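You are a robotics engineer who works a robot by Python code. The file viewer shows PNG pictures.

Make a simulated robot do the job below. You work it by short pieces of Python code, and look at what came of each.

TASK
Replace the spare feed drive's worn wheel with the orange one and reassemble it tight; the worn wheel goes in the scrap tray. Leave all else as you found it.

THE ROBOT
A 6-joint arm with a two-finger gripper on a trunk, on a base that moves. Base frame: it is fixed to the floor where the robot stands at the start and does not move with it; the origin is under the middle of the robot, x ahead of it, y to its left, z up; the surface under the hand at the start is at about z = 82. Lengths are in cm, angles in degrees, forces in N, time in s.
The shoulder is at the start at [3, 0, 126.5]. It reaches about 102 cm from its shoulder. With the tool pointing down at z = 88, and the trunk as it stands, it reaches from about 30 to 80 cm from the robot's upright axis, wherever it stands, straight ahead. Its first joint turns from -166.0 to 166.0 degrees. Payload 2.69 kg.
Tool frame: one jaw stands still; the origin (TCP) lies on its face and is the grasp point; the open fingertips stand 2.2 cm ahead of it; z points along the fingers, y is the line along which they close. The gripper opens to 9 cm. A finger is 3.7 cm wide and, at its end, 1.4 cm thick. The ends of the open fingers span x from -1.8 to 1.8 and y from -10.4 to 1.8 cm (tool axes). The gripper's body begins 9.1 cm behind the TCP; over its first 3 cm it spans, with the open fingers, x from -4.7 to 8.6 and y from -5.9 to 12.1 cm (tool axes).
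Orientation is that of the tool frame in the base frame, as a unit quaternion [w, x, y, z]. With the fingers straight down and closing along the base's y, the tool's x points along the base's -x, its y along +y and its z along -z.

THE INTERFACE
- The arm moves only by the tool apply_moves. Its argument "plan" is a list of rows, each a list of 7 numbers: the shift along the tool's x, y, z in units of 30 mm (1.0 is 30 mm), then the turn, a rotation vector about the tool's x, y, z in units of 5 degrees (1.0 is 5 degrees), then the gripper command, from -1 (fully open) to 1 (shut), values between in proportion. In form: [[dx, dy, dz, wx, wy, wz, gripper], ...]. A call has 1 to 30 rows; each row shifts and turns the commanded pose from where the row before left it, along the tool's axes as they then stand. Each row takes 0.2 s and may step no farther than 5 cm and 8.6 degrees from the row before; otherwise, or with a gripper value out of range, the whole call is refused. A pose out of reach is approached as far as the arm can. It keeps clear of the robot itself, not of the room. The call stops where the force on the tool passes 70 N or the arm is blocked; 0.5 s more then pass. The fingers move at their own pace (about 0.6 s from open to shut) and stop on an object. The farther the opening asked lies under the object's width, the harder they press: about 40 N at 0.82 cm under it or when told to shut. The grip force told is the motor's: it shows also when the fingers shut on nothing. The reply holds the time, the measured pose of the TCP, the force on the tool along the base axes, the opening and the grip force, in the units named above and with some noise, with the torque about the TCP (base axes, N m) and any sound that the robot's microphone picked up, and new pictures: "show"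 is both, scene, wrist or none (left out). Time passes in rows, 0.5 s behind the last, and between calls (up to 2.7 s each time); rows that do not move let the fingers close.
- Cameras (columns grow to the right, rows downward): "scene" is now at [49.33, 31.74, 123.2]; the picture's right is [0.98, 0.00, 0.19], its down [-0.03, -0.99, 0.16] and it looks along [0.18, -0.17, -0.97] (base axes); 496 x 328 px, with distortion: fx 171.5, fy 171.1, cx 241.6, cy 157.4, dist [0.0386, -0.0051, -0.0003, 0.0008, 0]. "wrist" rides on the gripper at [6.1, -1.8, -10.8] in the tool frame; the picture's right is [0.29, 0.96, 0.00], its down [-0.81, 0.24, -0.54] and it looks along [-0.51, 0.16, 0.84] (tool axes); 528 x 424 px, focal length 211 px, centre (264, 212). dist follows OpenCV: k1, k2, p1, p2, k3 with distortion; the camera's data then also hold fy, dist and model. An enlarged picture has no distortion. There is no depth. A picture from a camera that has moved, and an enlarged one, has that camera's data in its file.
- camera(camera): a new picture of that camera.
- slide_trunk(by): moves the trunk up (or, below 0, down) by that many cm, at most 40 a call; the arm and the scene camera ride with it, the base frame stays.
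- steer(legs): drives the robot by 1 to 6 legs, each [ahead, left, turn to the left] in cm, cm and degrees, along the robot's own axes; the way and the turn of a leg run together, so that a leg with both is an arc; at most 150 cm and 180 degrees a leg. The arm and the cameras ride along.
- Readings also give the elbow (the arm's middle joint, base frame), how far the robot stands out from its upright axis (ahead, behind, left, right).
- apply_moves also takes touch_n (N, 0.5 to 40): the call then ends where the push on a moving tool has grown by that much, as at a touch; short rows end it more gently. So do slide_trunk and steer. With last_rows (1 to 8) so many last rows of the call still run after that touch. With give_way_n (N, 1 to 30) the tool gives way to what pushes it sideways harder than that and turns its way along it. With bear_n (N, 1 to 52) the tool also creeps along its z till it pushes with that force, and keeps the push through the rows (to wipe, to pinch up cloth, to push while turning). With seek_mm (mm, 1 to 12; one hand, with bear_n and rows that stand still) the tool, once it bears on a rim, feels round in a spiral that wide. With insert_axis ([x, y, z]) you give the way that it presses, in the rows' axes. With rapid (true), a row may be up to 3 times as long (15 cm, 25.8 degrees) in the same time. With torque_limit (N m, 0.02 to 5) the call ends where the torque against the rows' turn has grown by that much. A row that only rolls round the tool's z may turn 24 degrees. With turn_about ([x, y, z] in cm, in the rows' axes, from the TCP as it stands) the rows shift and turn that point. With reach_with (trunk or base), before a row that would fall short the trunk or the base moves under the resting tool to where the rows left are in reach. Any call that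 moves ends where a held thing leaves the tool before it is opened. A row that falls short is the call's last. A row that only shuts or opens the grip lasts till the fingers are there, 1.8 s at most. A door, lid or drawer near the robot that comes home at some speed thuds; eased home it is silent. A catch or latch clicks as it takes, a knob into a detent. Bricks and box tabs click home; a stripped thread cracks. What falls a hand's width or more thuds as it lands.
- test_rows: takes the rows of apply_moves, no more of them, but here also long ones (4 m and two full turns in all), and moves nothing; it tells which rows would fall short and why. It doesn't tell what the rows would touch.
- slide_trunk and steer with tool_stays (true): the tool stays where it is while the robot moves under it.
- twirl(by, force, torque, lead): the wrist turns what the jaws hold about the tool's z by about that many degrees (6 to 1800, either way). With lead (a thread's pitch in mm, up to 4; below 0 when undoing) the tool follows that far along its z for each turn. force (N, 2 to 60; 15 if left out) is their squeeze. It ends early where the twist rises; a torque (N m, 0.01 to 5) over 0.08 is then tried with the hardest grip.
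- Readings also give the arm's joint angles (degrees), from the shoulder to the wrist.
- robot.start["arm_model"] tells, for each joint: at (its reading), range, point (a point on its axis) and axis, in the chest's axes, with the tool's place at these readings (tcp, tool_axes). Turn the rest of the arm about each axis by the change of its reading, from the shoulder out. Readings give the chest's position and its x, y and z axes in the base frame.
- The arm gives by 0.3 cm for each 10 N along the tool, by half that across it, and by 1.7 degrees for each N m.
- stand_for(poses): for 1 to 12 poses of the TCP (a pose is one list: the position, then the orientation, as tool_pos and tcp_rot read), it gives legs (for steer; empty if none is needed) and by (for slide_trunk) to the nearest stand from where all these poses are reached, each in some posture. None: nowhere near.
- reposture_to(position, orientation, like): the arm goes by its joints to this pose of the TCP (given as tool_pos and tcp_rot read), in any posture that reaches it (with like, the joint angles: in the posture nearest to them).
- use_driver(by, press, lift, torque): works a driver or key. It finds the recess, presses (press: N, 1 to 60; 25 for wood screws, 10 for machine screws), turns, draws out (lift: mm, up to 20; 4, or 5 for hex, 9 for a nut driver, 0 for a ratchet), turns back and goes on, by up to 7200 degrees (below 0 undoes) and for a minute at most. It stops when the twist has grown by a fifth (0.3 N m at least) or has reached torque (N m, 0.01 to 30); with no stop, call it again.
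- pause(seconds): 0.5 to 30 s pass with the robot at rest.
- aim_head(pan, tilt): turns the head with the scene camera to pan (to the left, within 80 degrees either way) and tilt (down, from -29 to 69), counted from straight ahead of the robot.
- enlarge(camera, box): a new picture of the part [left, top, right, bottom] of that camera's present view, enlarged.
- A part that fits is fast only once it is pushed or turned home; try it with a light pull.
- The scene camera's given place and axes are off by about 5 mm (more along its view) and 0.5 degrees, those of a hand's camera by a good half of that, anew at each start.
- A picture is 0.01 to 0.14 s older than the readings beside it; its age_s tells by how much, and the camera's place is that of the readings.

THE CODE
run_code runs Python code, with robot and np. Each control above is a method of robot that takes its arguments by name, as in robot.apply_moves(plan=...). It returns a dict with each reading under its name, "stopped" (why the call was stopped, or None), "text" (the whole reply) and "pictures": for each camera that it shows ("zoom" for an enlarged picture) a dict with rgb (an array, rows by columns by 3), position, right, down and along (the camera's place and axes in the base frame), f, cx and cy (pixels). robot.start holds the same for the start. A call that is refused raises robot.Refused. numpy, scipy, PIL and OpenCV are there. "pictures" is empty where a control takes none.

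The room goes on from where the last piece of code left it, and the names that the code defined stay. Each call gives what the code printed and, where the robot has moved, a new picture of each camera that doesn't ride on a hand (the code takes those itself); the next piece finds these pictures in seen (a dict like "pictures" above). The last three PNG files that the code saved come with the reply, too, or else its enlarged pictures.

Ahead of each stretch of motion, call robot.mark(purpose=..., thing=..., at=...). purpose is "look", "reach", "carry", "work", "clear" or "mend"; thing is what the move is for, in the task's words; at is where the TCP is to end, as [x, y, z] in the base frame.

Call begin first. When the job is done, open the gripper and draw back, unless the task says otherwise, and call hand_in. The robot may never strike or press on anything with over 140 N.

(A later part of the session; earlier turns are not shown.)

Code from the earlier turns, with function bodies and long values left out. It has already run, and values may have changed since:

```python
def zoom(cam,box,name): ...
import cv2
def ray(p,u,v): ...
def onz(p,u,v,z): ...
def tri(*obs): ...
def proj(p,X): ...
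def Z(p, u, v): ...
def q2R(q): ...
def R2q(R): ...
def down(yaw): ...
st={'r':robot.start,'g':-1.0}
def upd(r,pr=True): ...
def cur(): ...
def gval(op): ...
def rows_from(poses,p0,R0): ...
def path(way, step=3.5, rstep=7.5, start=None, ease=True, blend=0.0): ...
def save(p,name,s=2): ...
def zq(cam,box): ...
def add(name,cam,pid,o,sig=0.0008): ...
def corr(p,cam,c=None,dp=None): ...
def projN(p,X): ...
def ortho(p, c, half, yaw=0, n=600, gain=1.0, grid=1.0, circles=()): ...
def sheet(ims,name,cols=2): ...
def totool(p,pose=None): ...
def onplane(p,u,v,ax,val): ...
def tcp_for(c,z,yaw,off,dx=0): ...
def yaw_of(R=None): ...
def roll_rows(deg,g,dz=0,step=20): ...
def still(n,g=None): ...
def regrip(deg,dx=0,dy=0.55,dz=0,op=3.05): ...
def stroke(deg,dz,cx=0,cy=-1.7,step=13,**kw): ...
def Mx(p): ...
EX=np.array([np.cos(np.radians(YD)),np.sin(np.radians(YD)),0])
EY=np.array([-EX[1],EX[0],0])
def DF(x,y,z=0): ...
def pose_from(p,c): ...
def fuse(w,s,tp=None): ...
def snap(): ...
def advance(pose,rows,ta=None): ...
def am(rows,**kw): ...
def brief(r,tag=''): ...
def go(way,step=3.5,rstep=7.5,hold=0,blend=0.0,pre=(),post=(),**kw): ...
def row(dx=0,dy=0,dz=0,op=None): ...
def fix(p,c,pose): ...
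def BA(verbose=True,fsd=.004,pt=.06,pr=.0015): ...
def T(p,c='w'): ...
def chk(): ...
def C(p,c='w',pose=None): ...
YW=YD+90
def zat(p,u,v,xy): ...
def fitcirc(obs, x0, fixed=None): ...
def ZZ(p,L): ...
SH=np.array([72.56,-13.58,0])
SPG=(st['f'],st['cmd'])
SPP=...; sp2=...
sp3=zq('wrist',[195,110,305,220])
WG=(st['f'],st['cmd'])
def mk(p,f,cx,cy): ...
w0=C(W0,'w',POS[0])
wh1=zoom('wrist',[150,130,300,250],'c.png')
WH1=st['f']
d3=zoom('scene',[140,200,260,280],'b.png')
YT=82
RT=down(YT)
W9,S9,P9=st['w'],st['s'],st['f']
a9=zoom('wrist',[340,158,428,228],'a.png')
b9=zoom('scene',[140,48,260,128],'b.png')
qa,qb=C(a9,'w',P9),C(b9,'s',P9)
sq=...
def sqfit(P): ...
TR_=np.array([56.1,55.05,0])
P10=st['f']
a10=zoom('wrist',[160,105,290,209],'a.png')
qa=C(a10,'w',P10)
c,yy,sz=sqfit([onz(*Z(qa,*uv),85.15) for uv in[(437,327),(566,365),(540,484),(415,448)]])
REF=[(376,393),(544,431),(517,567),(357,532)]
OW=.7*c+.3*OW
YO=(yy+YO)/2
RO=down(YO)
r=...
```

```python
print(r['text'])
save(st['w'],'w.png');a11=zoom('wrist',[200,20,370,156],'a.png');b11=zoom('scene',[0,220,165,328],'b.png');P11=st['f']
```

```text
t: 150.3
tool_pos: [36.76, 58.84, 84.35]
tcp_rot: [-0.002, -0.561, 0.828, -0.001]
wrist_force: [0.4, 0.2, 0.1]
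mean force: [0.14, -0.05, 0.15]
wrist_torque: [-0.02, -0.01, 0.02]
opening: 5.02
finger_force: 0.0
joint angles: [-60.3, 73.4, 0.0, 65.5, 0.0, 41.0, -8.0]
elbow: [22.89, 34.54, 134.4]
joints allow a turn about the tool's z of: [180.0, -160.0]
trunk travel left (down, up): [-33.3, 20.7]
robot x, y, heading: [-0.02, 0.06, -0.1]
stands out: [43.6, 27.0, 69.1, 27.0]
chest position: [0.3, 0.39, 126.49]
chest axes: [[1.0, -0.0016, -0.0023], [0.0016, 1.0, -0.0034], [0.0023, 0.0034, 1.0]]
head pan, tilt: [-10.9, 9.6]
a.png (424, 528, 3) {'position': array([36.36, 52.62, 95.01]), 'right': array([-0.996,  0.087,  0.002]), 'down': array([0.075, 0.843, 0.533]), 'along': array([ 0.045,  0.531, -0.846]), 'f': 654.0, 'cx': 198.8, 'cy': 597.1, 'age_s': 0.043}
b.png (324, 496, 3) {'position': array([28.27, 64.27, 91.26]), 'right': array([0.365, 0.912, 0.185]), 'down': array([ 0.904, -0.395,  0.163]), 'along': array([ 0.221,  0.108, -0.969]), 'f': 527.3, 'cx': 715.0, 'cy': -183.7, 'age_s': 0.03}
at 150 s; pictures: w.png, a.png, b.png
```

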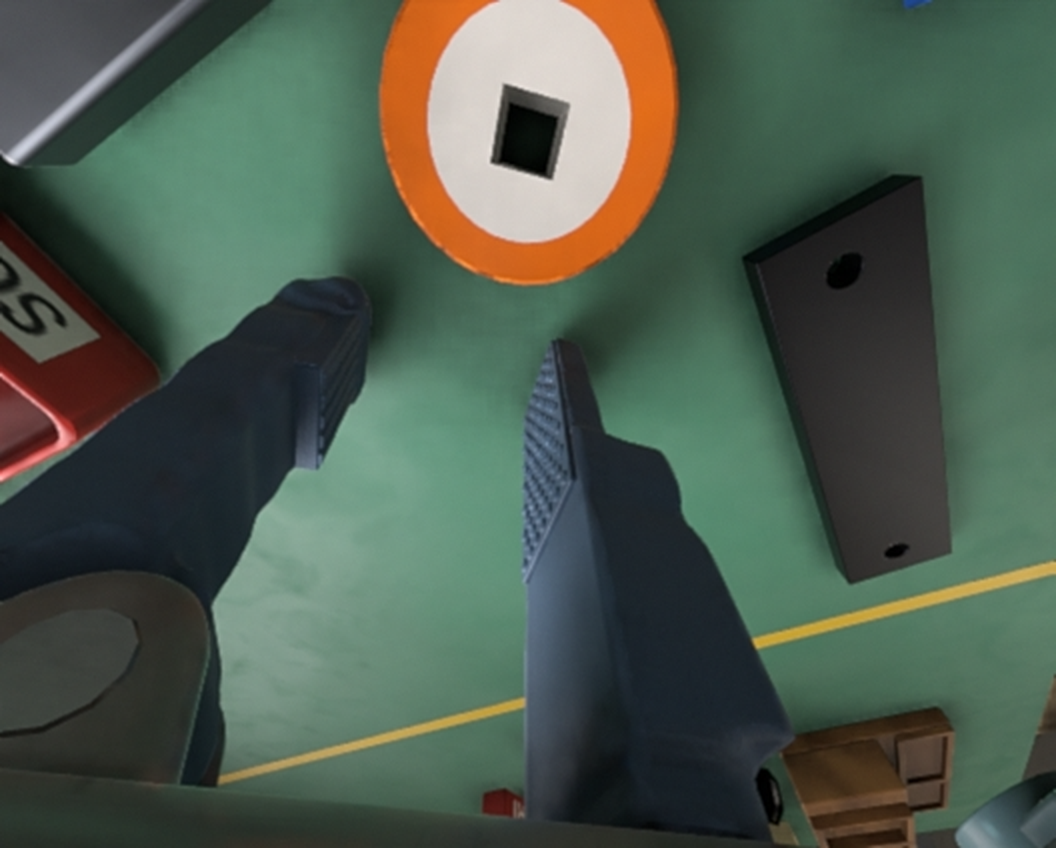

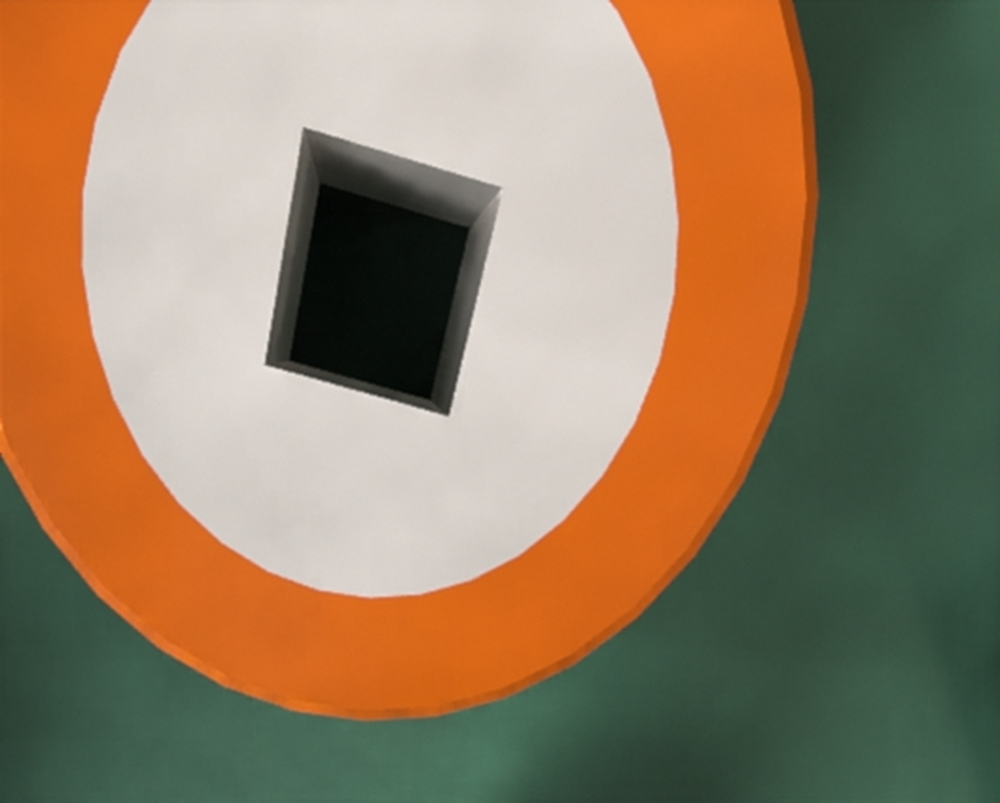

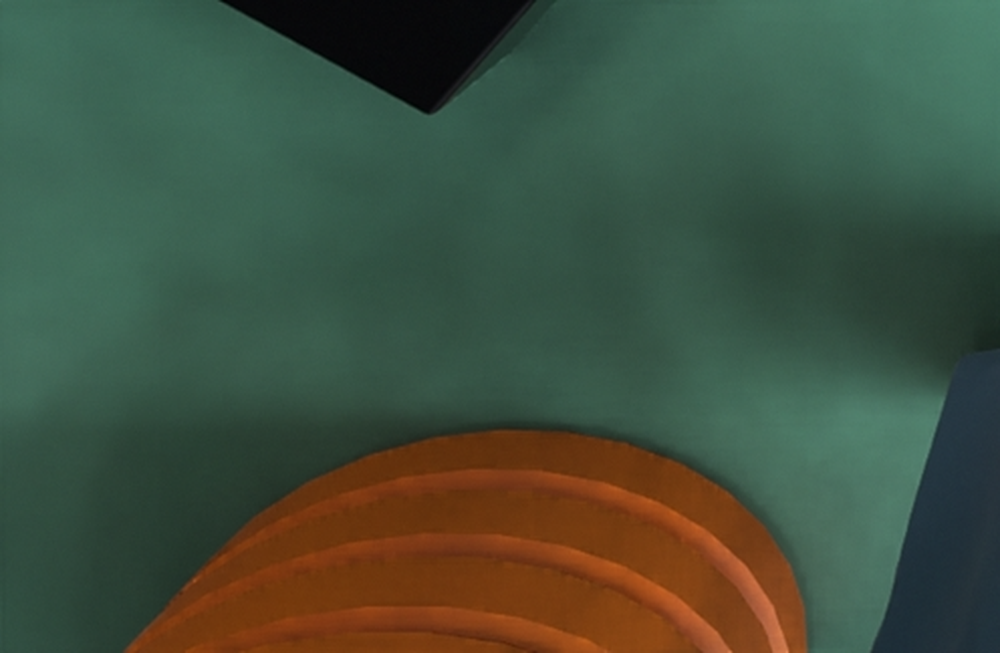

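```python
qa=C(a11,'w',P11);W11,S11=st['w'],st['s']
OW2,yy,sz=sqfit([onz(*Z(qa,*uv),85.15) for uv in[(303,127),(502,189),(449,415),(265,364)]]);print(OW2,yy,sz,OW2@EX,OW2@EY)
qw=C(W11,'w',P11)
print('fixture corner',onz(qw,10/2,160/2,88.0),'black plate corner',onz(qw,752/2,260/2,83.0),onz(qw,922/2,177/2,83.0),'earlier',onz(C(W9,'w',P9),926/2,363/2,83.0),onz(C(W9,'w',P9),1008/2,349/2,83.0))
print('fixture near corner',onz(C(S9,'s',P9),162/2,170/2,88.0),'under',zat(qw,78/2,160/2,[43.41,52.22]))
ims=[]
for p,z in((C(S9,'s',P9),88),(C(W9,'w',P9),82.5),(qw,85.15),(w0,82.5)):
    ims.append(ortho(p,[*OW2[:2],z],14,grid=2,circles=(2.85,6.0)))
sheet(ims,'a.png')
```

```text
[36.393 52.365 85.15 ] 71.3923820752393 1.2622628312033553 53.11418840721433 35.290354320102075
fixture corner [43.48  52.127 88.   ] black plate corner [30.668 55.58  83.   ] [26.898 53.995 83.   ] earlier [30.636 55.518 83.   ] [26.731 54.08  83.   ]
fixture near corner [39.395 50.769 88.   ] under 87.05715233781768
at 150 s; pictures: a.png
```

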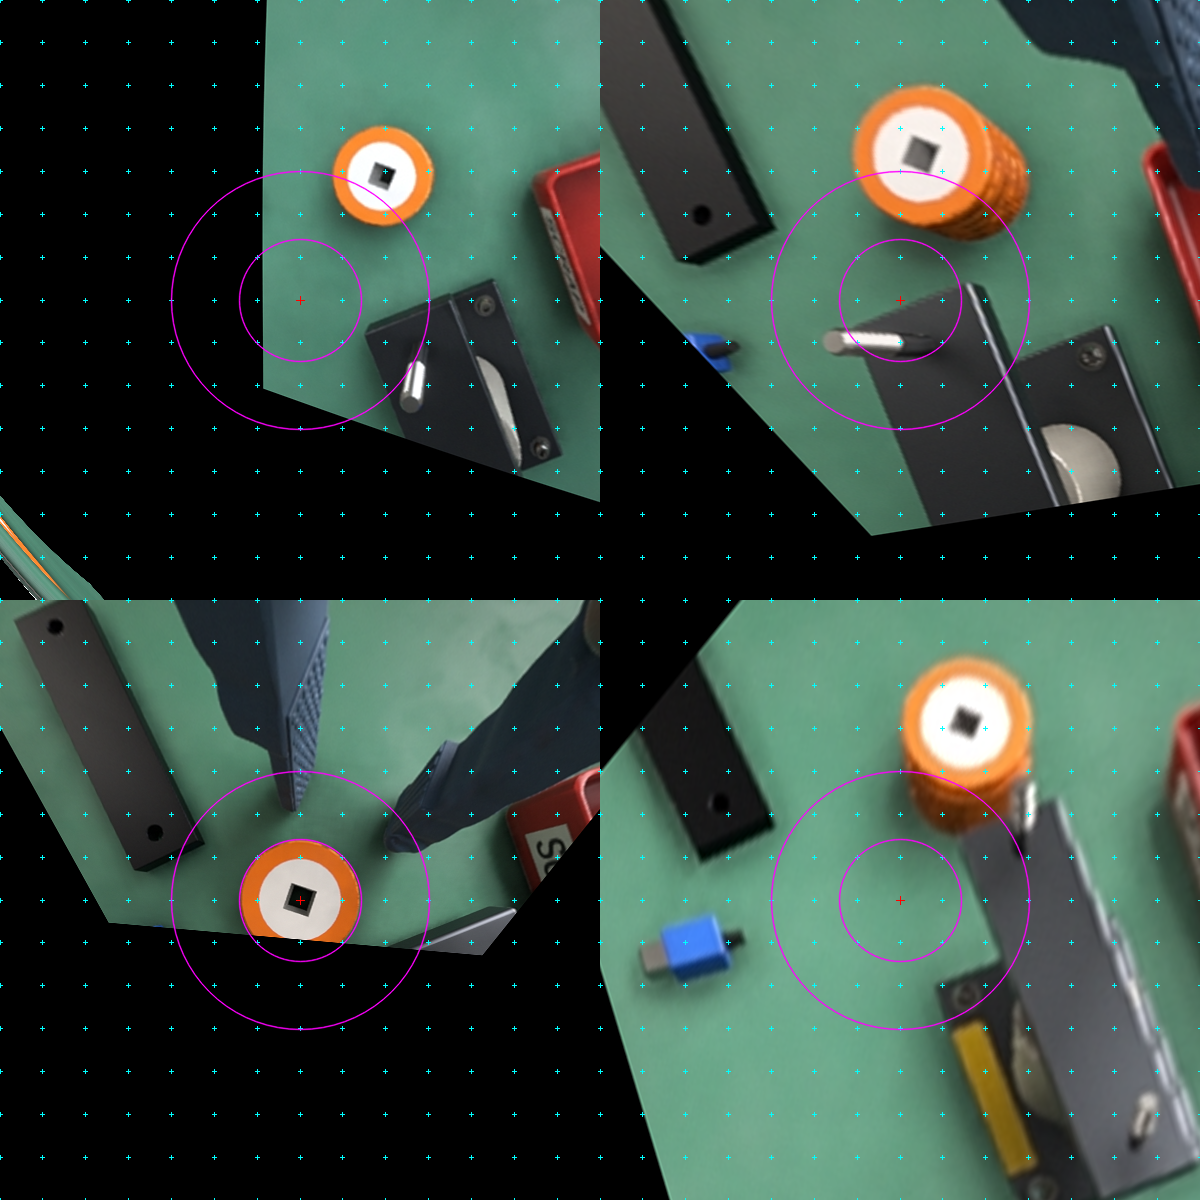

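```python
OW=OW2;YO=yy+90;RO=down(YO)
robot.mark(purpose='mend',thing='orange wheel',at=tcp_for(OW,84.5,YO,2.8).round(1).tolist())
c0=np.array([39.5,57.9,0])
r=go([(tcp_for(c0,90.5,68.4,2.9),down(68.4),6.5),(tcp_for(.65*c0+.35*OW,91,115,3.3),down(115),7.0),(tcp_for(OW,90.5,YO,3.3),RO,7.0)],step=2.5,rstep=8,blend=.8)
save(st['w'],'w.png');P12=st['f'];a12=zoom('wrist',[160,105,290,209],'a.png')
```

```text
t 154.6 pos [35.32 49.16 90.51] cmd [35.33 49.21 90.5 ] yaw 161.2 tilt [0.1 0.2] Ftool [-0.1  0.3 -0. ] Ttool [-0.02  0.02 -0.03] op 7.05 0.0 stop None
a.png (424, 528, 3) {'position': array([ 41.68,  48.97, 101.16]), 'right': array([-0.035, -0.999, -0.003]), 'down': array([-0.844,  0.028,  0.536]), 'along': array([-0.536,  0.021, -0.844]), 'f': 855.3, 'cx': 422.4, 'cy': 435.4, 'age_s': 0.029}
at 155 s; pictures: scene, w.png, a.png
```

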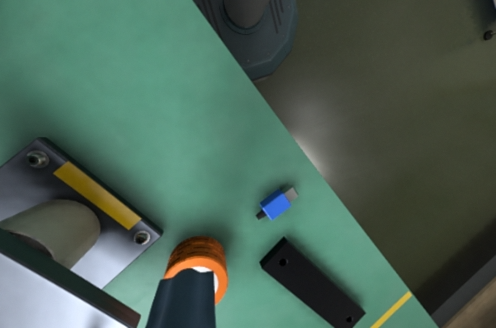

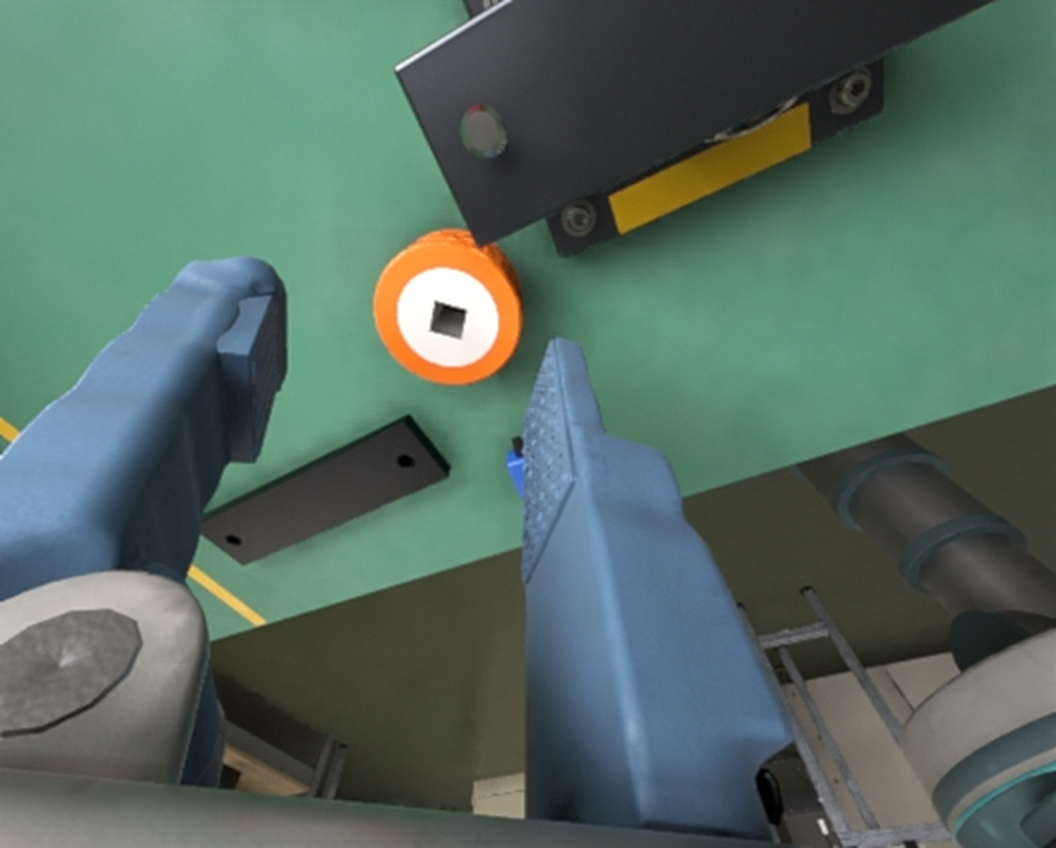

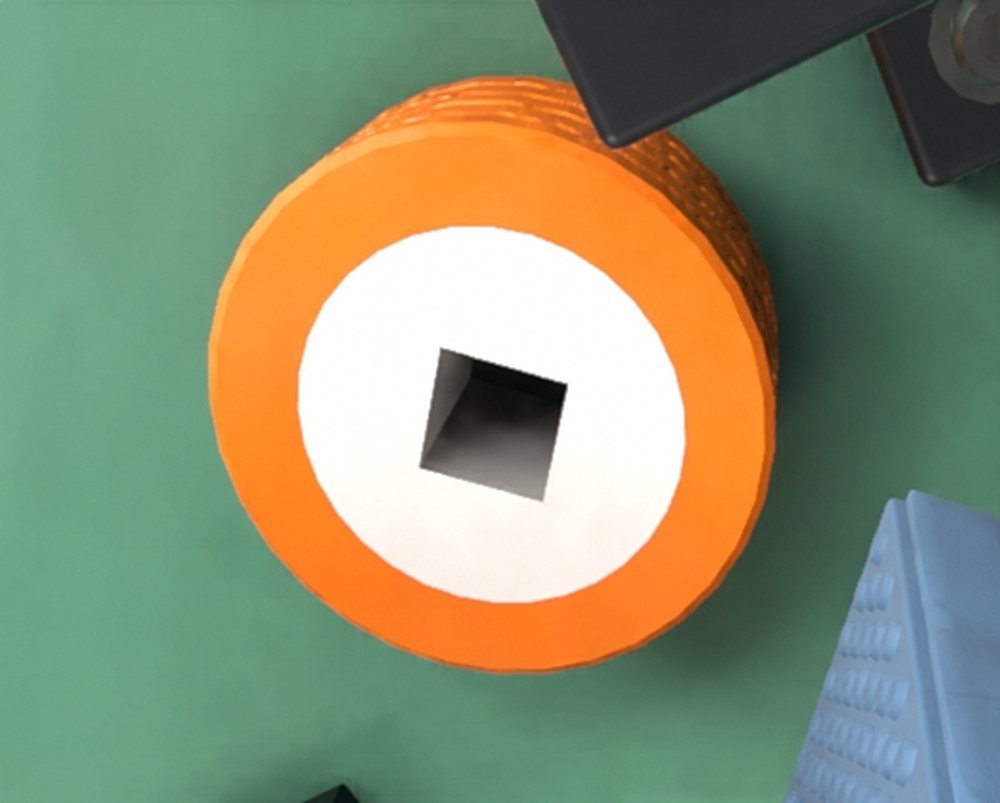

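```python
qa=C(a12,'w',P12)
c,yy,sz=sqfit([onz(*Z(qa,*uv),85.15) for uv in[(441,348),(568,384),(543,501),(419,467)]]);print(c,yy,sz)
OW=.8*c+.2*OW;YO=yy+90;RO=down(YO)
robot.mark(purpose='reach',thing='orange wheel',at=tcp_for(OW,84.5,YO,2.8).round(1).tolist())
r=go([(tcp_for(OW,84.5,YO,3.25),RO,7.0)],step=.5,touch_n=6)
or0=zoom('wrist',[150,130,300,250],'c.png');OG=st['f']
```

```text
[36.303 52.359 85.15 ] 71.39301936987832 1.2623576168231894
 t 157.8 pos [35.19 49.3  84.45] cmd [35.26 49.29 84.49] yaw 161.2 tilt [0.  0.1] Ftool [ 0.9 -0.2 -0.6] Ttool [0.01 0.01 0.01] op 7.05 0.1 stop None
c.png (424, 528, 3) {'position': array([41.6 , 49.17, 95.02]), 'right': array([-0.036, -0.999, -0.002]), 'down': array([-0.843,  0.029,  0.537]), 'along': array([-0.537,  0.021, -0.843]), 'f': 741.2, 'cx': 401.3, 'cy': 289.4, 'age_s': 0.043}
at 158 s; pictures: scene, c.png
```

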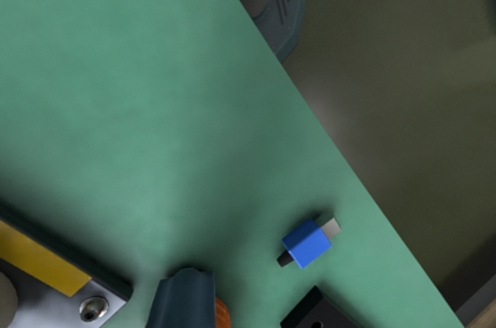

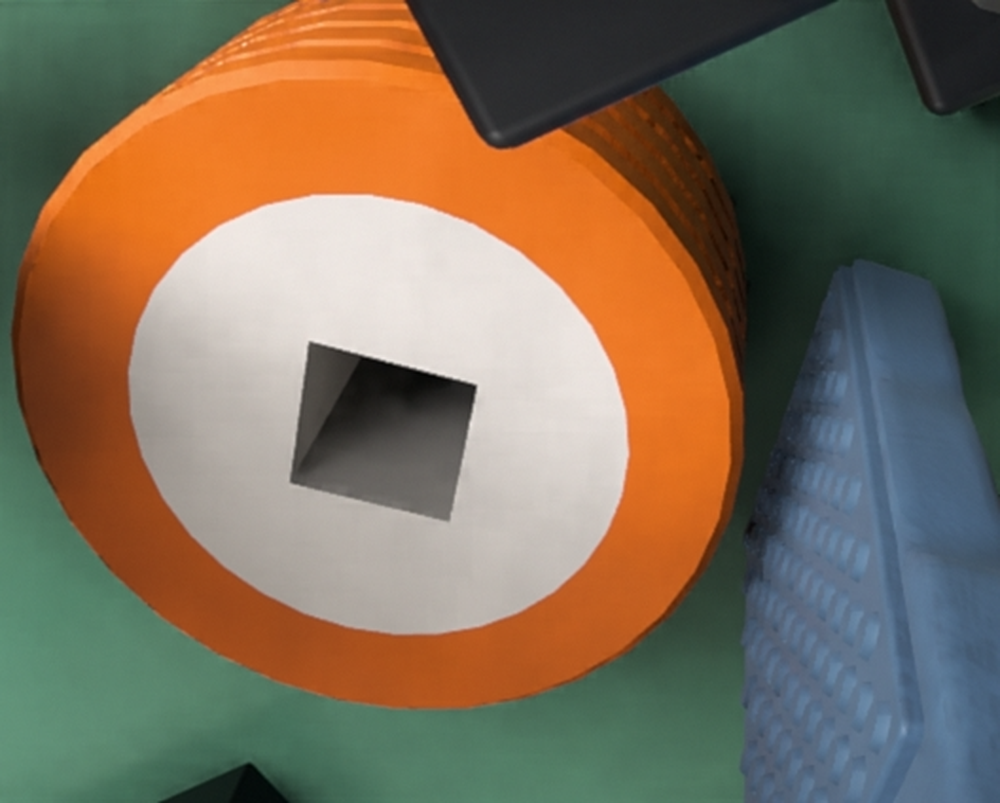

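```python
def sq_tool(p,L,side=1.262):
    c,a,s=sqfit([onplane(*Z(T(p),*uv),2,-.7) for uv in L]);o=T(p)['position'];return o+(c-o)*side/s,(a+45)%90-45
cw,aw=sq_tool(wh1,REF);co,ao=sq_tool(or0,[(309,341),(478,385),(450,521),(290,483)]);print(cw,aw,co,ao)
d=co-cw
r=am([row(dx=d[0]*.4,dy=d[1]*.6,op=6.6),row(dx=d[0]*.4,dy=d[1]*.4,op=6.2),row(op=5.85),row(op=5.5),row(op=5.5),row(op=5.1)]+still(3,gval(5.1)));brief(r)
or1=zoom('wrist',[150,130,300,250],'c.png');OG=st['f']
```

```text
[ 0.041 -2.719 -1.014] -1.7101325062768638 [ 0.185 -3.301 -0.795] -0.15899938975115901
 t 160.4 pos [35.52 49.86 84.47] cmd [35.54 49.82 84.48] yaw 161.2 tilt [-0.   0.4] Ftool [ 0.1  0.2 -0.4] Ttool [-0.04 -0.03 -0.02] op 5.54 21.3 stop None
c.png (424, 528, 3) {'position': array([41.93, 49.61, 95.1 ]), 'right': array([-0.035, -0.999, -0.006]), 'down': array([-0.843,  0.027,  0.537]), 'along': array([-0.537,  0.024, -0.843]), 'f': 741.2, 'cx': 401.3, 'cy': 289.4, 'age_s': 0.022}
at 160 s; pictures: scene, c.png
```

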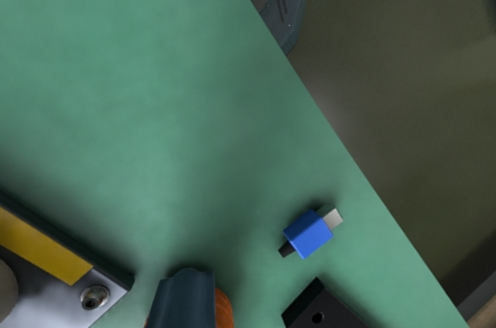

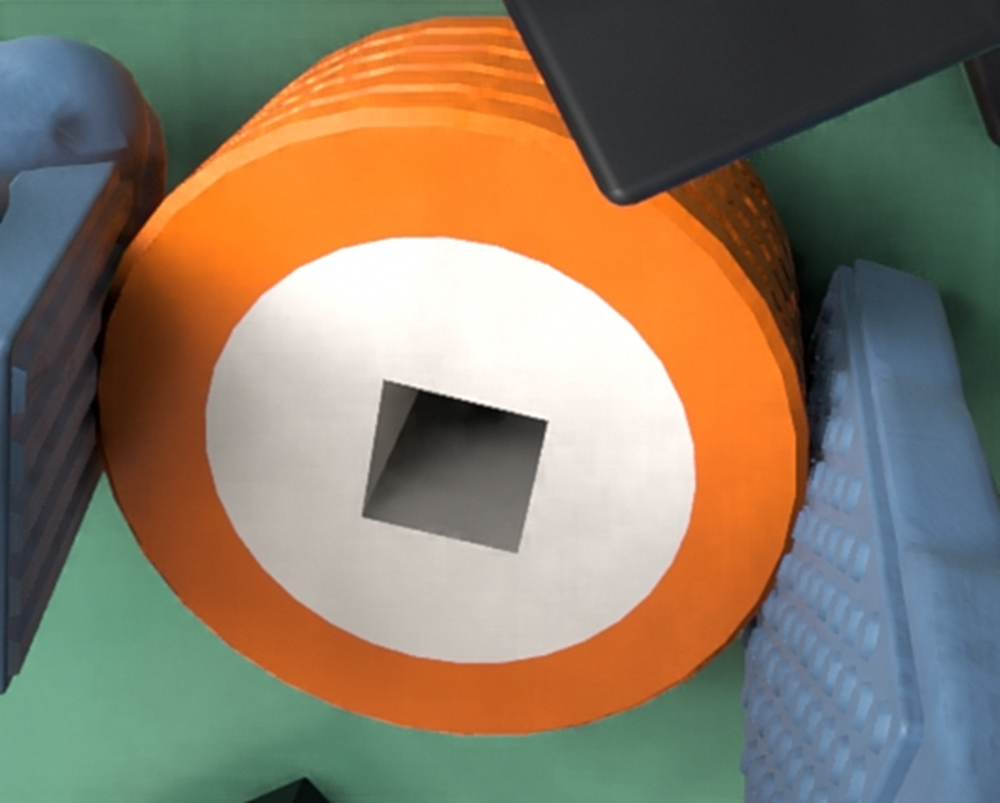

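```python
q=C(d3,'s',WH1)
for a,b,z in(((407,482),(514,467),88.4),((427,349),(520,336),86.3)):
    A_,B_=onz(*Z(q,*a),z),onz(*Z(q,*b),z);print('shaft flat',np.degrees(np.arctan2(*(B_-A_)[1::-1])),np.linalg.norm(B_-A_))
OQ=[(384,380),(548,421),(518,553),(362,517)]
co,ao=sq_tool(or1,OQ);print(co,ao)
robot.mark(purpose='carry',thing='orange wheel',at=tcp_for(SH,88.7,YW,2.78).round(1).tolist())
r=am([row(dx=-.1,dz=-.4,op=4.8),row(dx=-.6,dz=-.8,op=4.8),row(dx=-.6,dz=-1.5,op=4.8),row(dx=-.3,dz=-2.5,op=4.8),row(dz=-2.5,op=4.8)]);brief(r)
if r['finger_force']>10 and not r['stopped']:
    p0=st['cmd'][0];pe=WG[1][0].copy();pe[2]=96.2
    r=go([(p0+[0,0,7],RO,None),(DF(50,0,103),down(130),None),(pe+[-3,2,4],WG[1][1],None),(pe,WG[1][1],None)],step=3.5,blend=1.3)
or2=zoom('wrist',[150,130,300,250],'c.png');O2=st['f'];d4=zoom('scene',[140,200,260,280],'b.png');save(st['w'],'w.png')
```

```text
shaft flat 111.33958649152649 1.2495605037927016
shaft flat 112.3671652748074 1.2153546688625894
[ 0.005 -2.725 -0.751] -0.5932554087505935
 t 161.9 pos [33.87 50.19 92.28] cmd [33.98 50.28 92.21] yaw 161.2 tilt [0.4 0.1] Ftool [-0.4 -0.4  0.4] Ttool [-0.04  0.01 -0.02] op 5.54 37.9 stop None
 t 168.2 pos [ 70.   -14.58  96.38] cmd [ 69.98 -14.61  96.25] yaw 111.4 tilt [-0.1  0.1] Ftool [ 0.4 -0.4  1.5] Ttool [-0.03 -0.01  0.  ] op 5.54 38.6 stop None
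c.png (424, 528, 3) {'position': array([ 74.01, -19.51, 107.04]), 'right': array([-0.787, -0.617,  0.001]), 'down': array([-0.52 ,  0.664,  0.537]), 'along': array([-0.332,  0.422, -0.844]), 'f': 741.2, 'cx': 401.3, 'cy': 289.4, 'age_s': 0.024}
b.png (324, 496, 3) {'position': array([ 60.07, -16.54, 103.19]), 'right': array([-0.358,  0.914,  0.19 ]), 'down': array([0.93 , 0.331, 0.163]), 'along': array([ 0.086,  0.235, -0.968]), 'f': 707.9, 'cx': 417.0, 'cy': -174.1, 'age_s': 0.044}
at 168 s; pictures: scene, c.png, b.png, w.png
```

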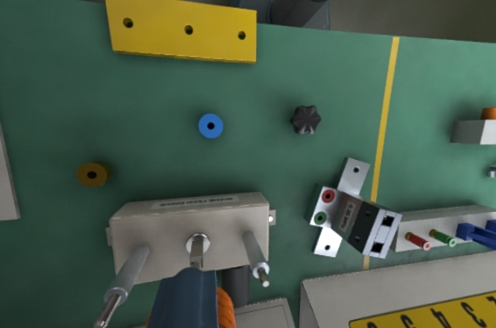

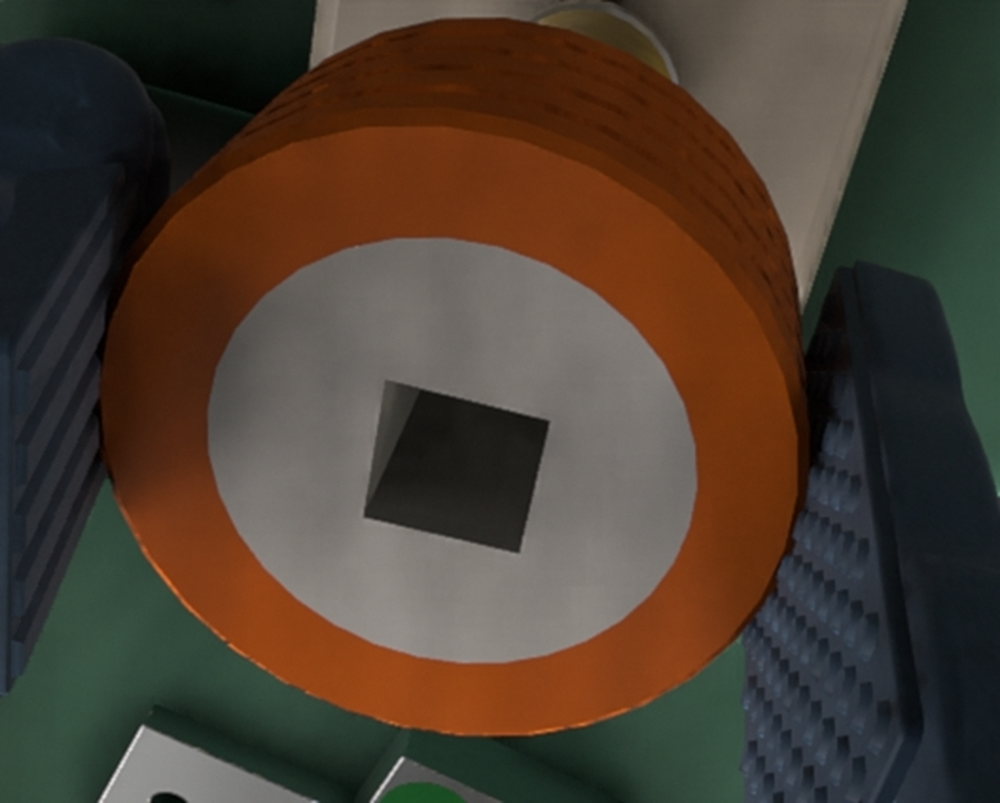

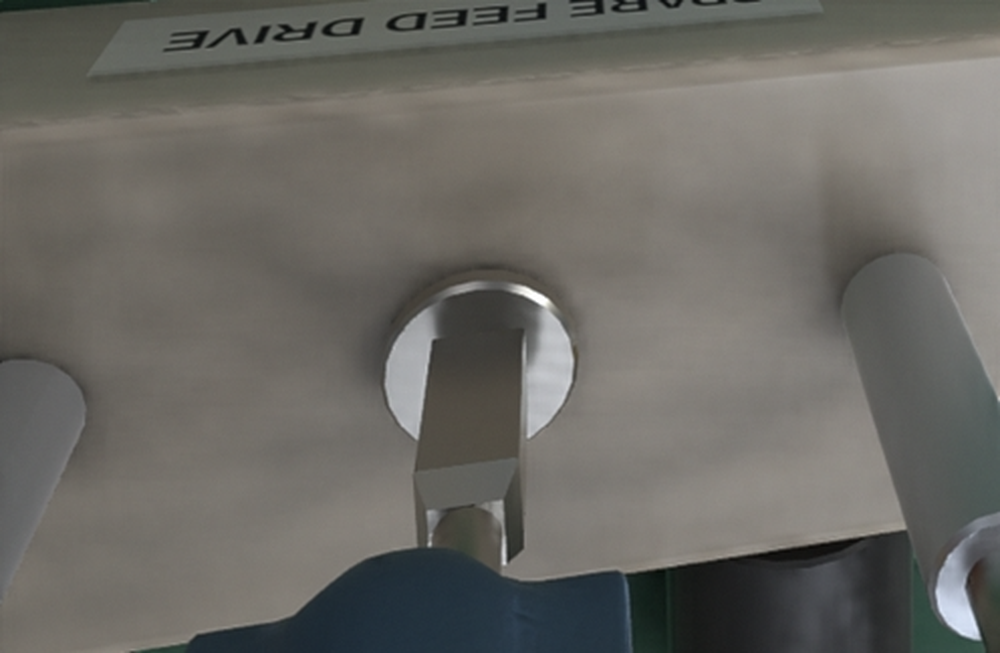

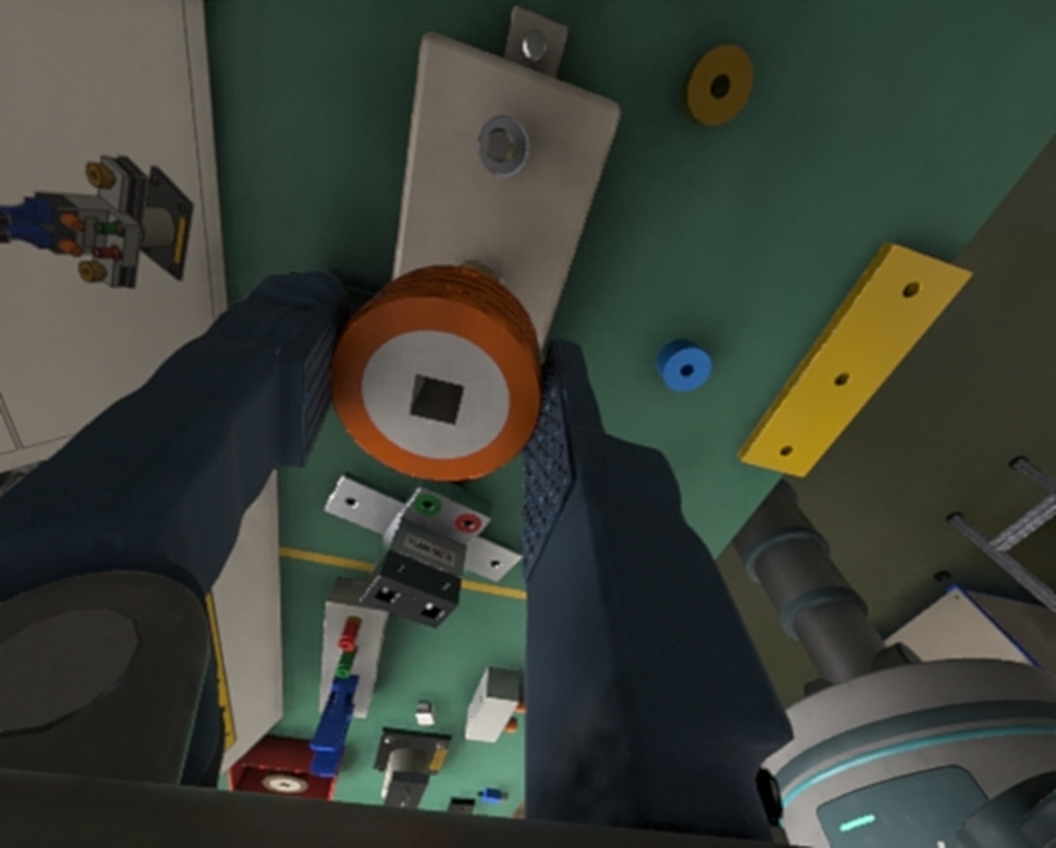

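```python
r=am([row(dx=.03,dy=-.03,dz=.4)]+[row(dz=.4)]*11+[row(dz=.25)]*13,touch_n=6);brief(r)
or3=zoom('wrist',[150,130,300,250],'c.png');O3=st['f'];save(st['s'],'s.png')
```

```text
t 173.5 pos [ 69.99 -14.66  88.88] cmd [ 70.01 -14.63  88.88] yaw 111.4 tilt [-0.1  0.1] Ftool [-0.6  0.6  0.7] Ttool [-0.04 -0.01  0.03] op 5.54 38.6 stop stopped in row 24: the force on the tool changed by as much as was asked; the commanded pose now lies on the row's line, as far along as the tool got stopped in row 24: the force on the tool changed by as much as was asked; the commanded pose now lies on the row's line, as far along as the tool got
c.png (424, 528, 3) {'position': array([ 73.98, -19.69,  99.5 ]), 'right': array([-0.786, -0.618,  0.   ]), 'down': array([-0.521,  0.663,  0.538]), 'along': array([-0.333,  0.422, -0.843]), 'f': 741.2, 'cx': 401.3, 'cy': 289.4, 'age_s': 0.044}
at 174 s; pictures: scene, c.png, s.png
```

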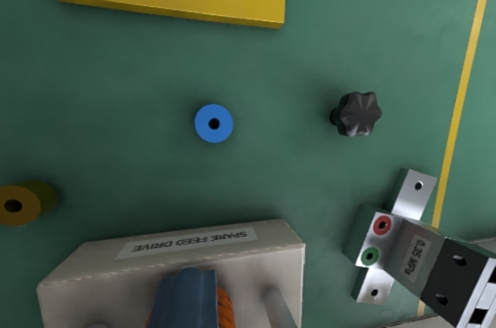

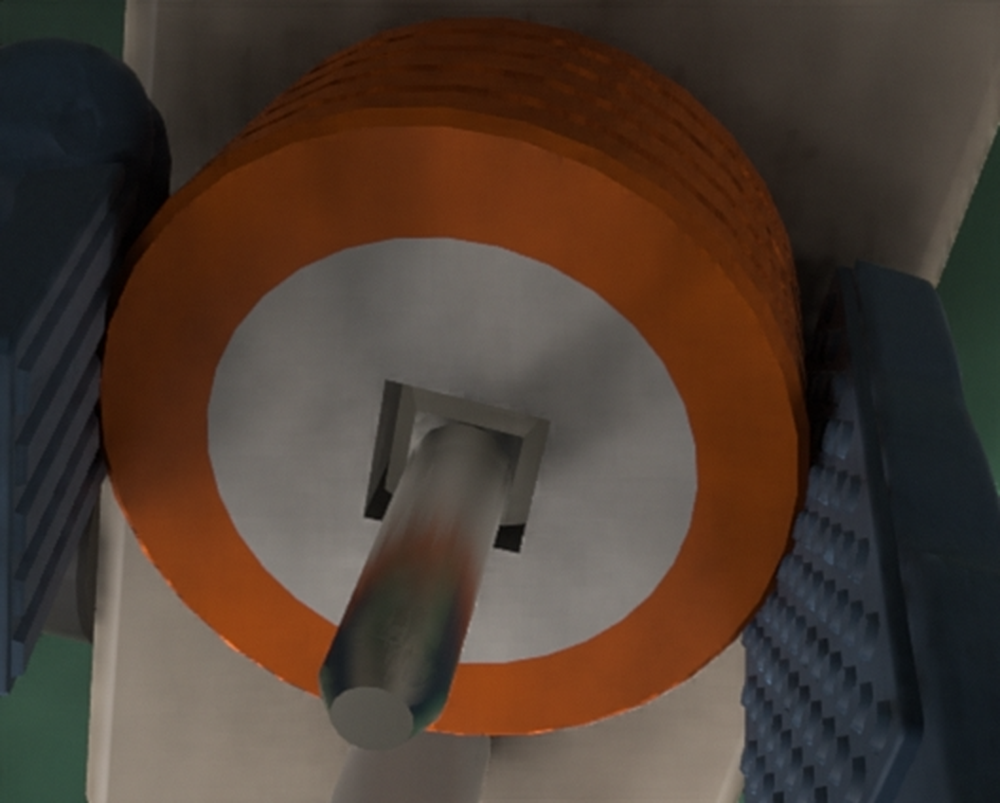

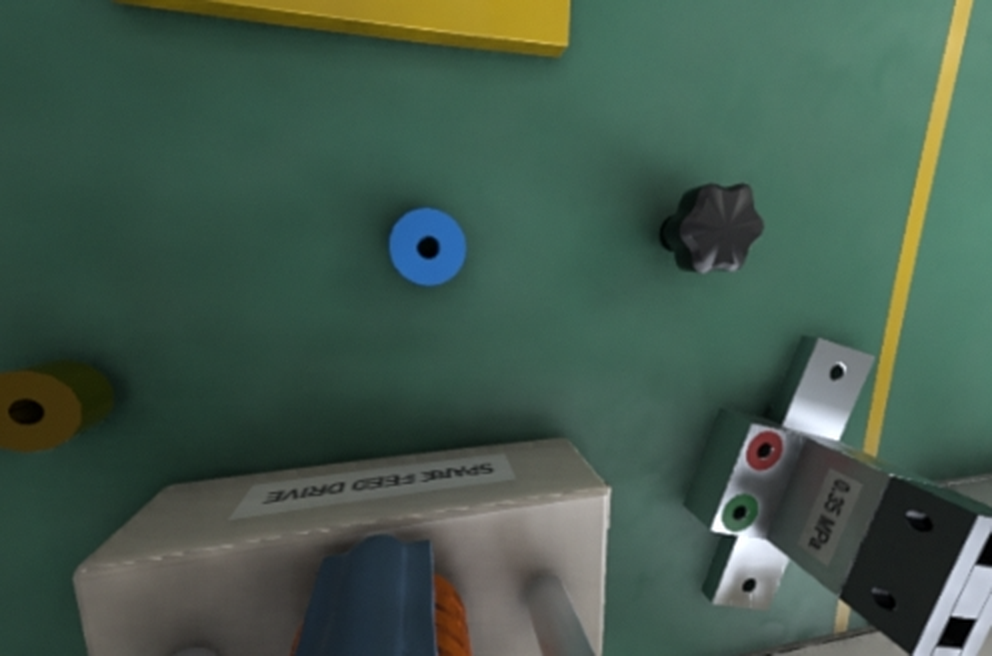

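```python
robot.mark(purpose='clear',thing='orange wheel',at=tcp_for(SH,96,YW,3.2).round(1).tolist())
r=am([row(op=5.8),row(op=6.4),row(dy=.4,op=6.8),row(dz=-1.2,op=6.8),row(dz=-2.2,op=6.8),row(dz=-2.2,op=6.8),row(dz=-1.6,op=6.8)]);brief(r)
P13=st['f'];b13=zoom('scene',[140,200,260,280],'b.png')
ps,Rs=SPP[1];ya=Rs.apply([0,1,0])
robot.mark(purpose='reach',thing='blue spacer of the spare feed drive',at=ps.round(1).tolist())
r=go([(ps+.45*ya+[0,0,11.5],Rs,4.5),(ps+.45*ya+[0,0,3],Rs,3.9)],step=3.0,blend=1.0)
sp4=zoom('wrist',[195,110,305,220],'a.png');SP4=st['f']
def blue_c(p):
    im=p['rgb'].astype(int);m=((im[...,2]-im[...,0])>60).astype(np.uint8)
    cs,_=cv2.findContours(m,cv2.RETR_EXTERNAL,cv2.CHAIN_APPROX_NONE);c=max(cs,key=cv2.contourArea);return cv2.fitEllipse(c)
print(blue_c(sp3),blue_c(sp4))
sheet([sp3['rgb'],sp4['rgb']],'c.png')
```

```text
t 175.4 pos [ 69.71 -14.78  96.  ] cmd [ 69.66 -14.78  96.06] yaw 111.4 tilt [-0.  0.] Ftool [-1.3  0.5 -0.6] Ttool [ 0.   -0.03 -0.02] op 6.74 0.1 stop None
b.png (324, 496, 3) {'position': array([ 59.84, -16.71, 102.86]), 'right': array([-0.358,  0.914,  0.188]), 'down': array([0.93 , 0.331, 0.163]), 'along': array([ 0.086,  0.233, -0.969]), 'f': 707.9, 'cx': 417.0, 'cy': -174.1, 'age_s': 0.023}
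 t 177.4 pos [ 58.14 -17.3   87.41] cmd [ 58.1  -17.32  87.45] yaw 111.4 tilt [-0.1  0.1] Ftool [-0.1  0.4  0. ] Ttool [0.09 0.   0.01] op 4.07 0.1 stop None
a.png (424, 528, 3) {'position': array([ 62.13, -22.32,  98.03]), 'right': array([-0.786, -0.618,  0.001]), 'down': array([-0.52 ,  0.663,  0.537]), 'along': array([-0.333,  0.422, -0.843]), 'f': 811.7, 'cx': 318.0, 'cy': 393.2, 'age_s': 0.048}
((239.41285705566406, 239.17977905273438), (141.31561279296875, 152.37420654296875), 107.98303985595703) ((244.36705017089844, 244.6251678466797), (141.04949951171875, 151.93028259277344), 106.5341796875)
at 177 s; pictures: scene, b.png, a.png, c.png
```

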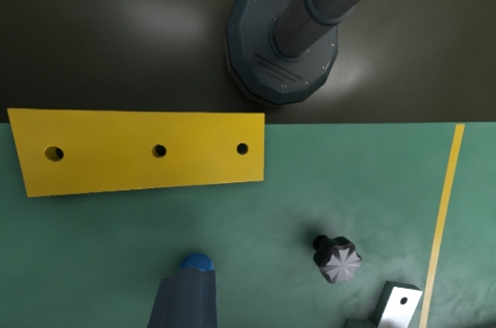

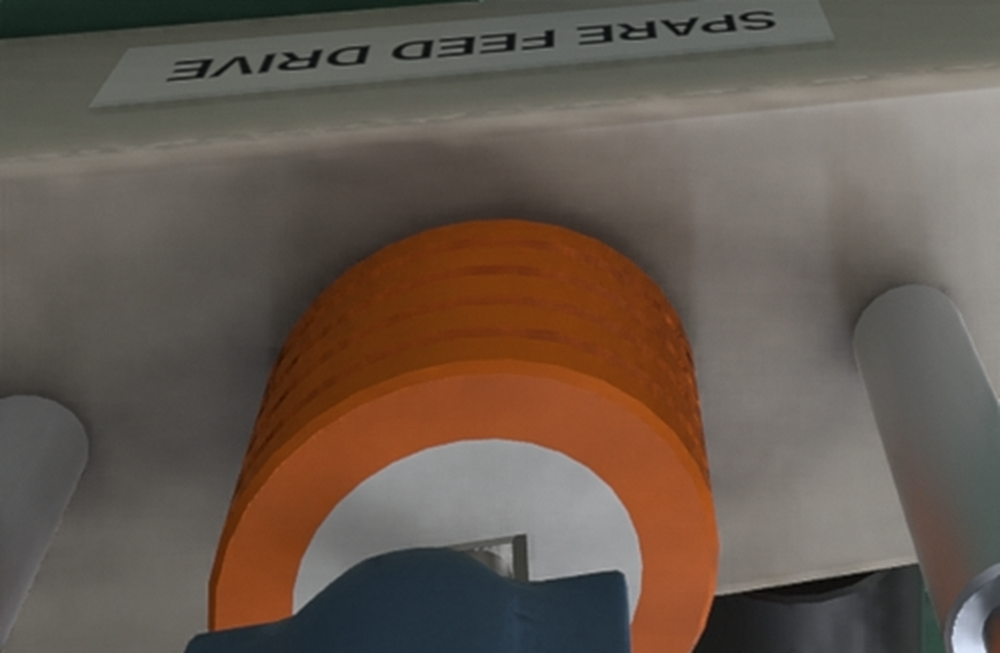

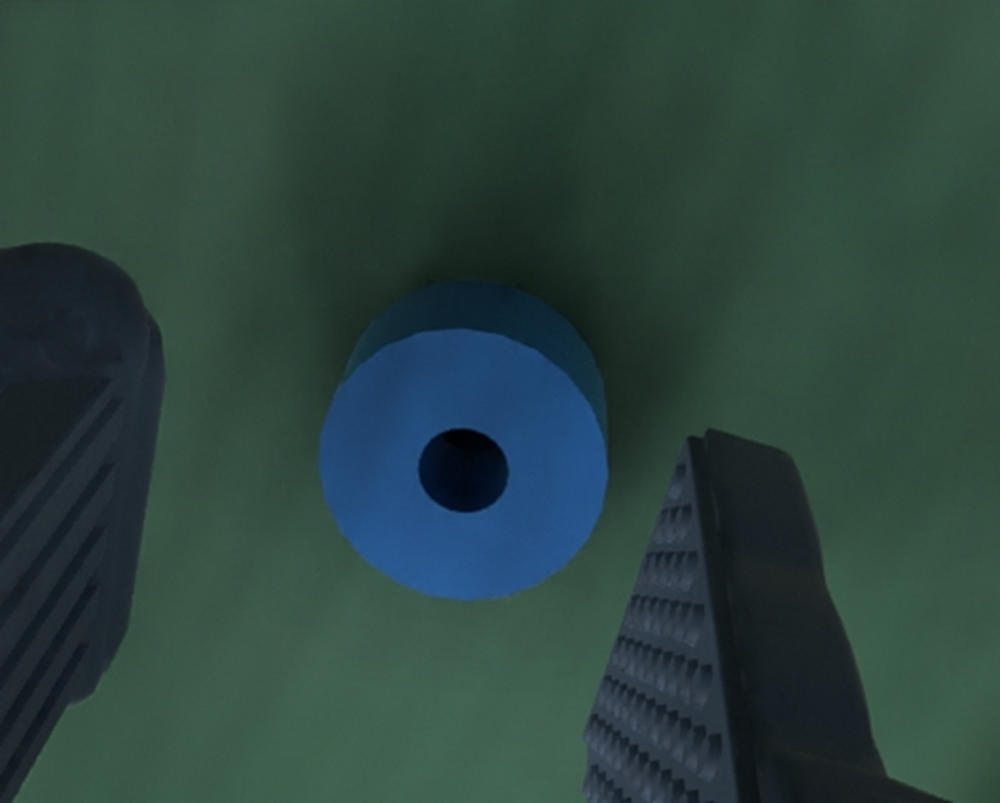

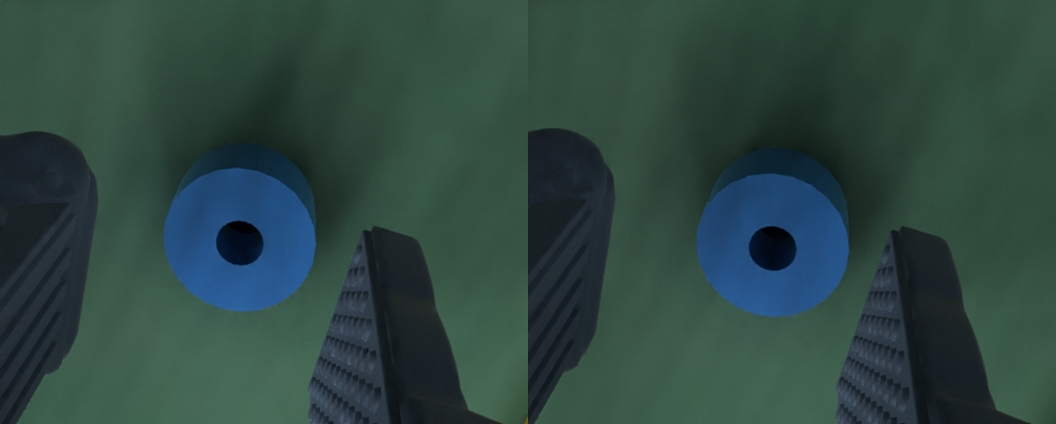

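```python
d=onplane(T(sp4),*blue_c(sp4)[0],2,3.7)-onplane(T(sp3),*blue_c(sp3)[0],2,3.7);print(d)
r=am([row(dx=d[0],dy=d[1],dz=1.2),row(dz=1.2),row(dz=.6),row(dy=-.22,op=3.4),row(dy=-.18,op=2.95),row(op=2.6),row(op=2.1)]+still(3,gval(2.1)));brief(r)
sp5=zq('wrist',[195,145,285,235]);print(blue_c(sp5),blue_c(sp2))
if r['finger_force']>10:
    pe,Re=SPG[1];pe=pe.copy();pe[2]=96.3
    robot.mark(purpose='carry',thing='blue spacer of the spare feed drive',at=SPG[1][0].round(1).tolist())
    r=go([(st['cmd'][0]+[0,0,12.3],Re,None),(pe,Re,None)],step=2.8,blend=1.1)
sp6=zoom('wrist',[195,145,285,235],'a.png');SP6=st['f'];d5=zoom('scene',[140,195,260,275],'b.png')
```

```text
[-0.078  0.113  0.   ]
 t 180.1 pos [ 58.41 -17.18  84.45] cmd [ 58.36 -17.16  84.45] yaw 111.4 tilt [-0.  -0.2] Ftool [-0.3 -0.2 -1.3] Ttool [-0.   -0.    0.02] op 2.55 21.1 stop None
((301.78314208984375, 229.9521942138672), (196.61819458007812, 207.38668823242188), 43.33551788330078) ((298.5149841308594, 231.27691650390625), (200.27882385253906, 209.0962371826172), 76.33344268798828)
 t 182.8 pos [ 71.2  -13.94  96.37] cmd [ 71.25 -14.08  96.32] yaw 111.5 tilt [ 0.2 -0.1] Ftool [-0.9 -0.1  0.5] Ttool [0.04 0.01 0.02] op 2.55 20.6 stop None
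a.png (424, 528, 3) {'position': array([ 75.19, -18.86, 107.02]), 'right': array([-0.785, -0.62 , -0.002]), 'down': array([-0.525,  0.663,  0.533]), 'along': array([-0.329,  0.42 , -0.846]), 'f': 992.1, 'cx': 377.1, 'cy': 315.6, 'age_s': 0.039}
b.png (324, 496, 3) {'position': array([ 61.26, -15.89, 103.12]), 'right': array([-0.359,  0.914,  0.187]), 'down': array([0.929, 0.331, 0.167]), 'along': array([ 0.09 ,  0.233, -0.968]), 'f': 706.4, 'cx': 416.6, 'cy': -153.4, 'age_s': 0.026}
at 183 s; pictures: scene, a.png, b.png
```

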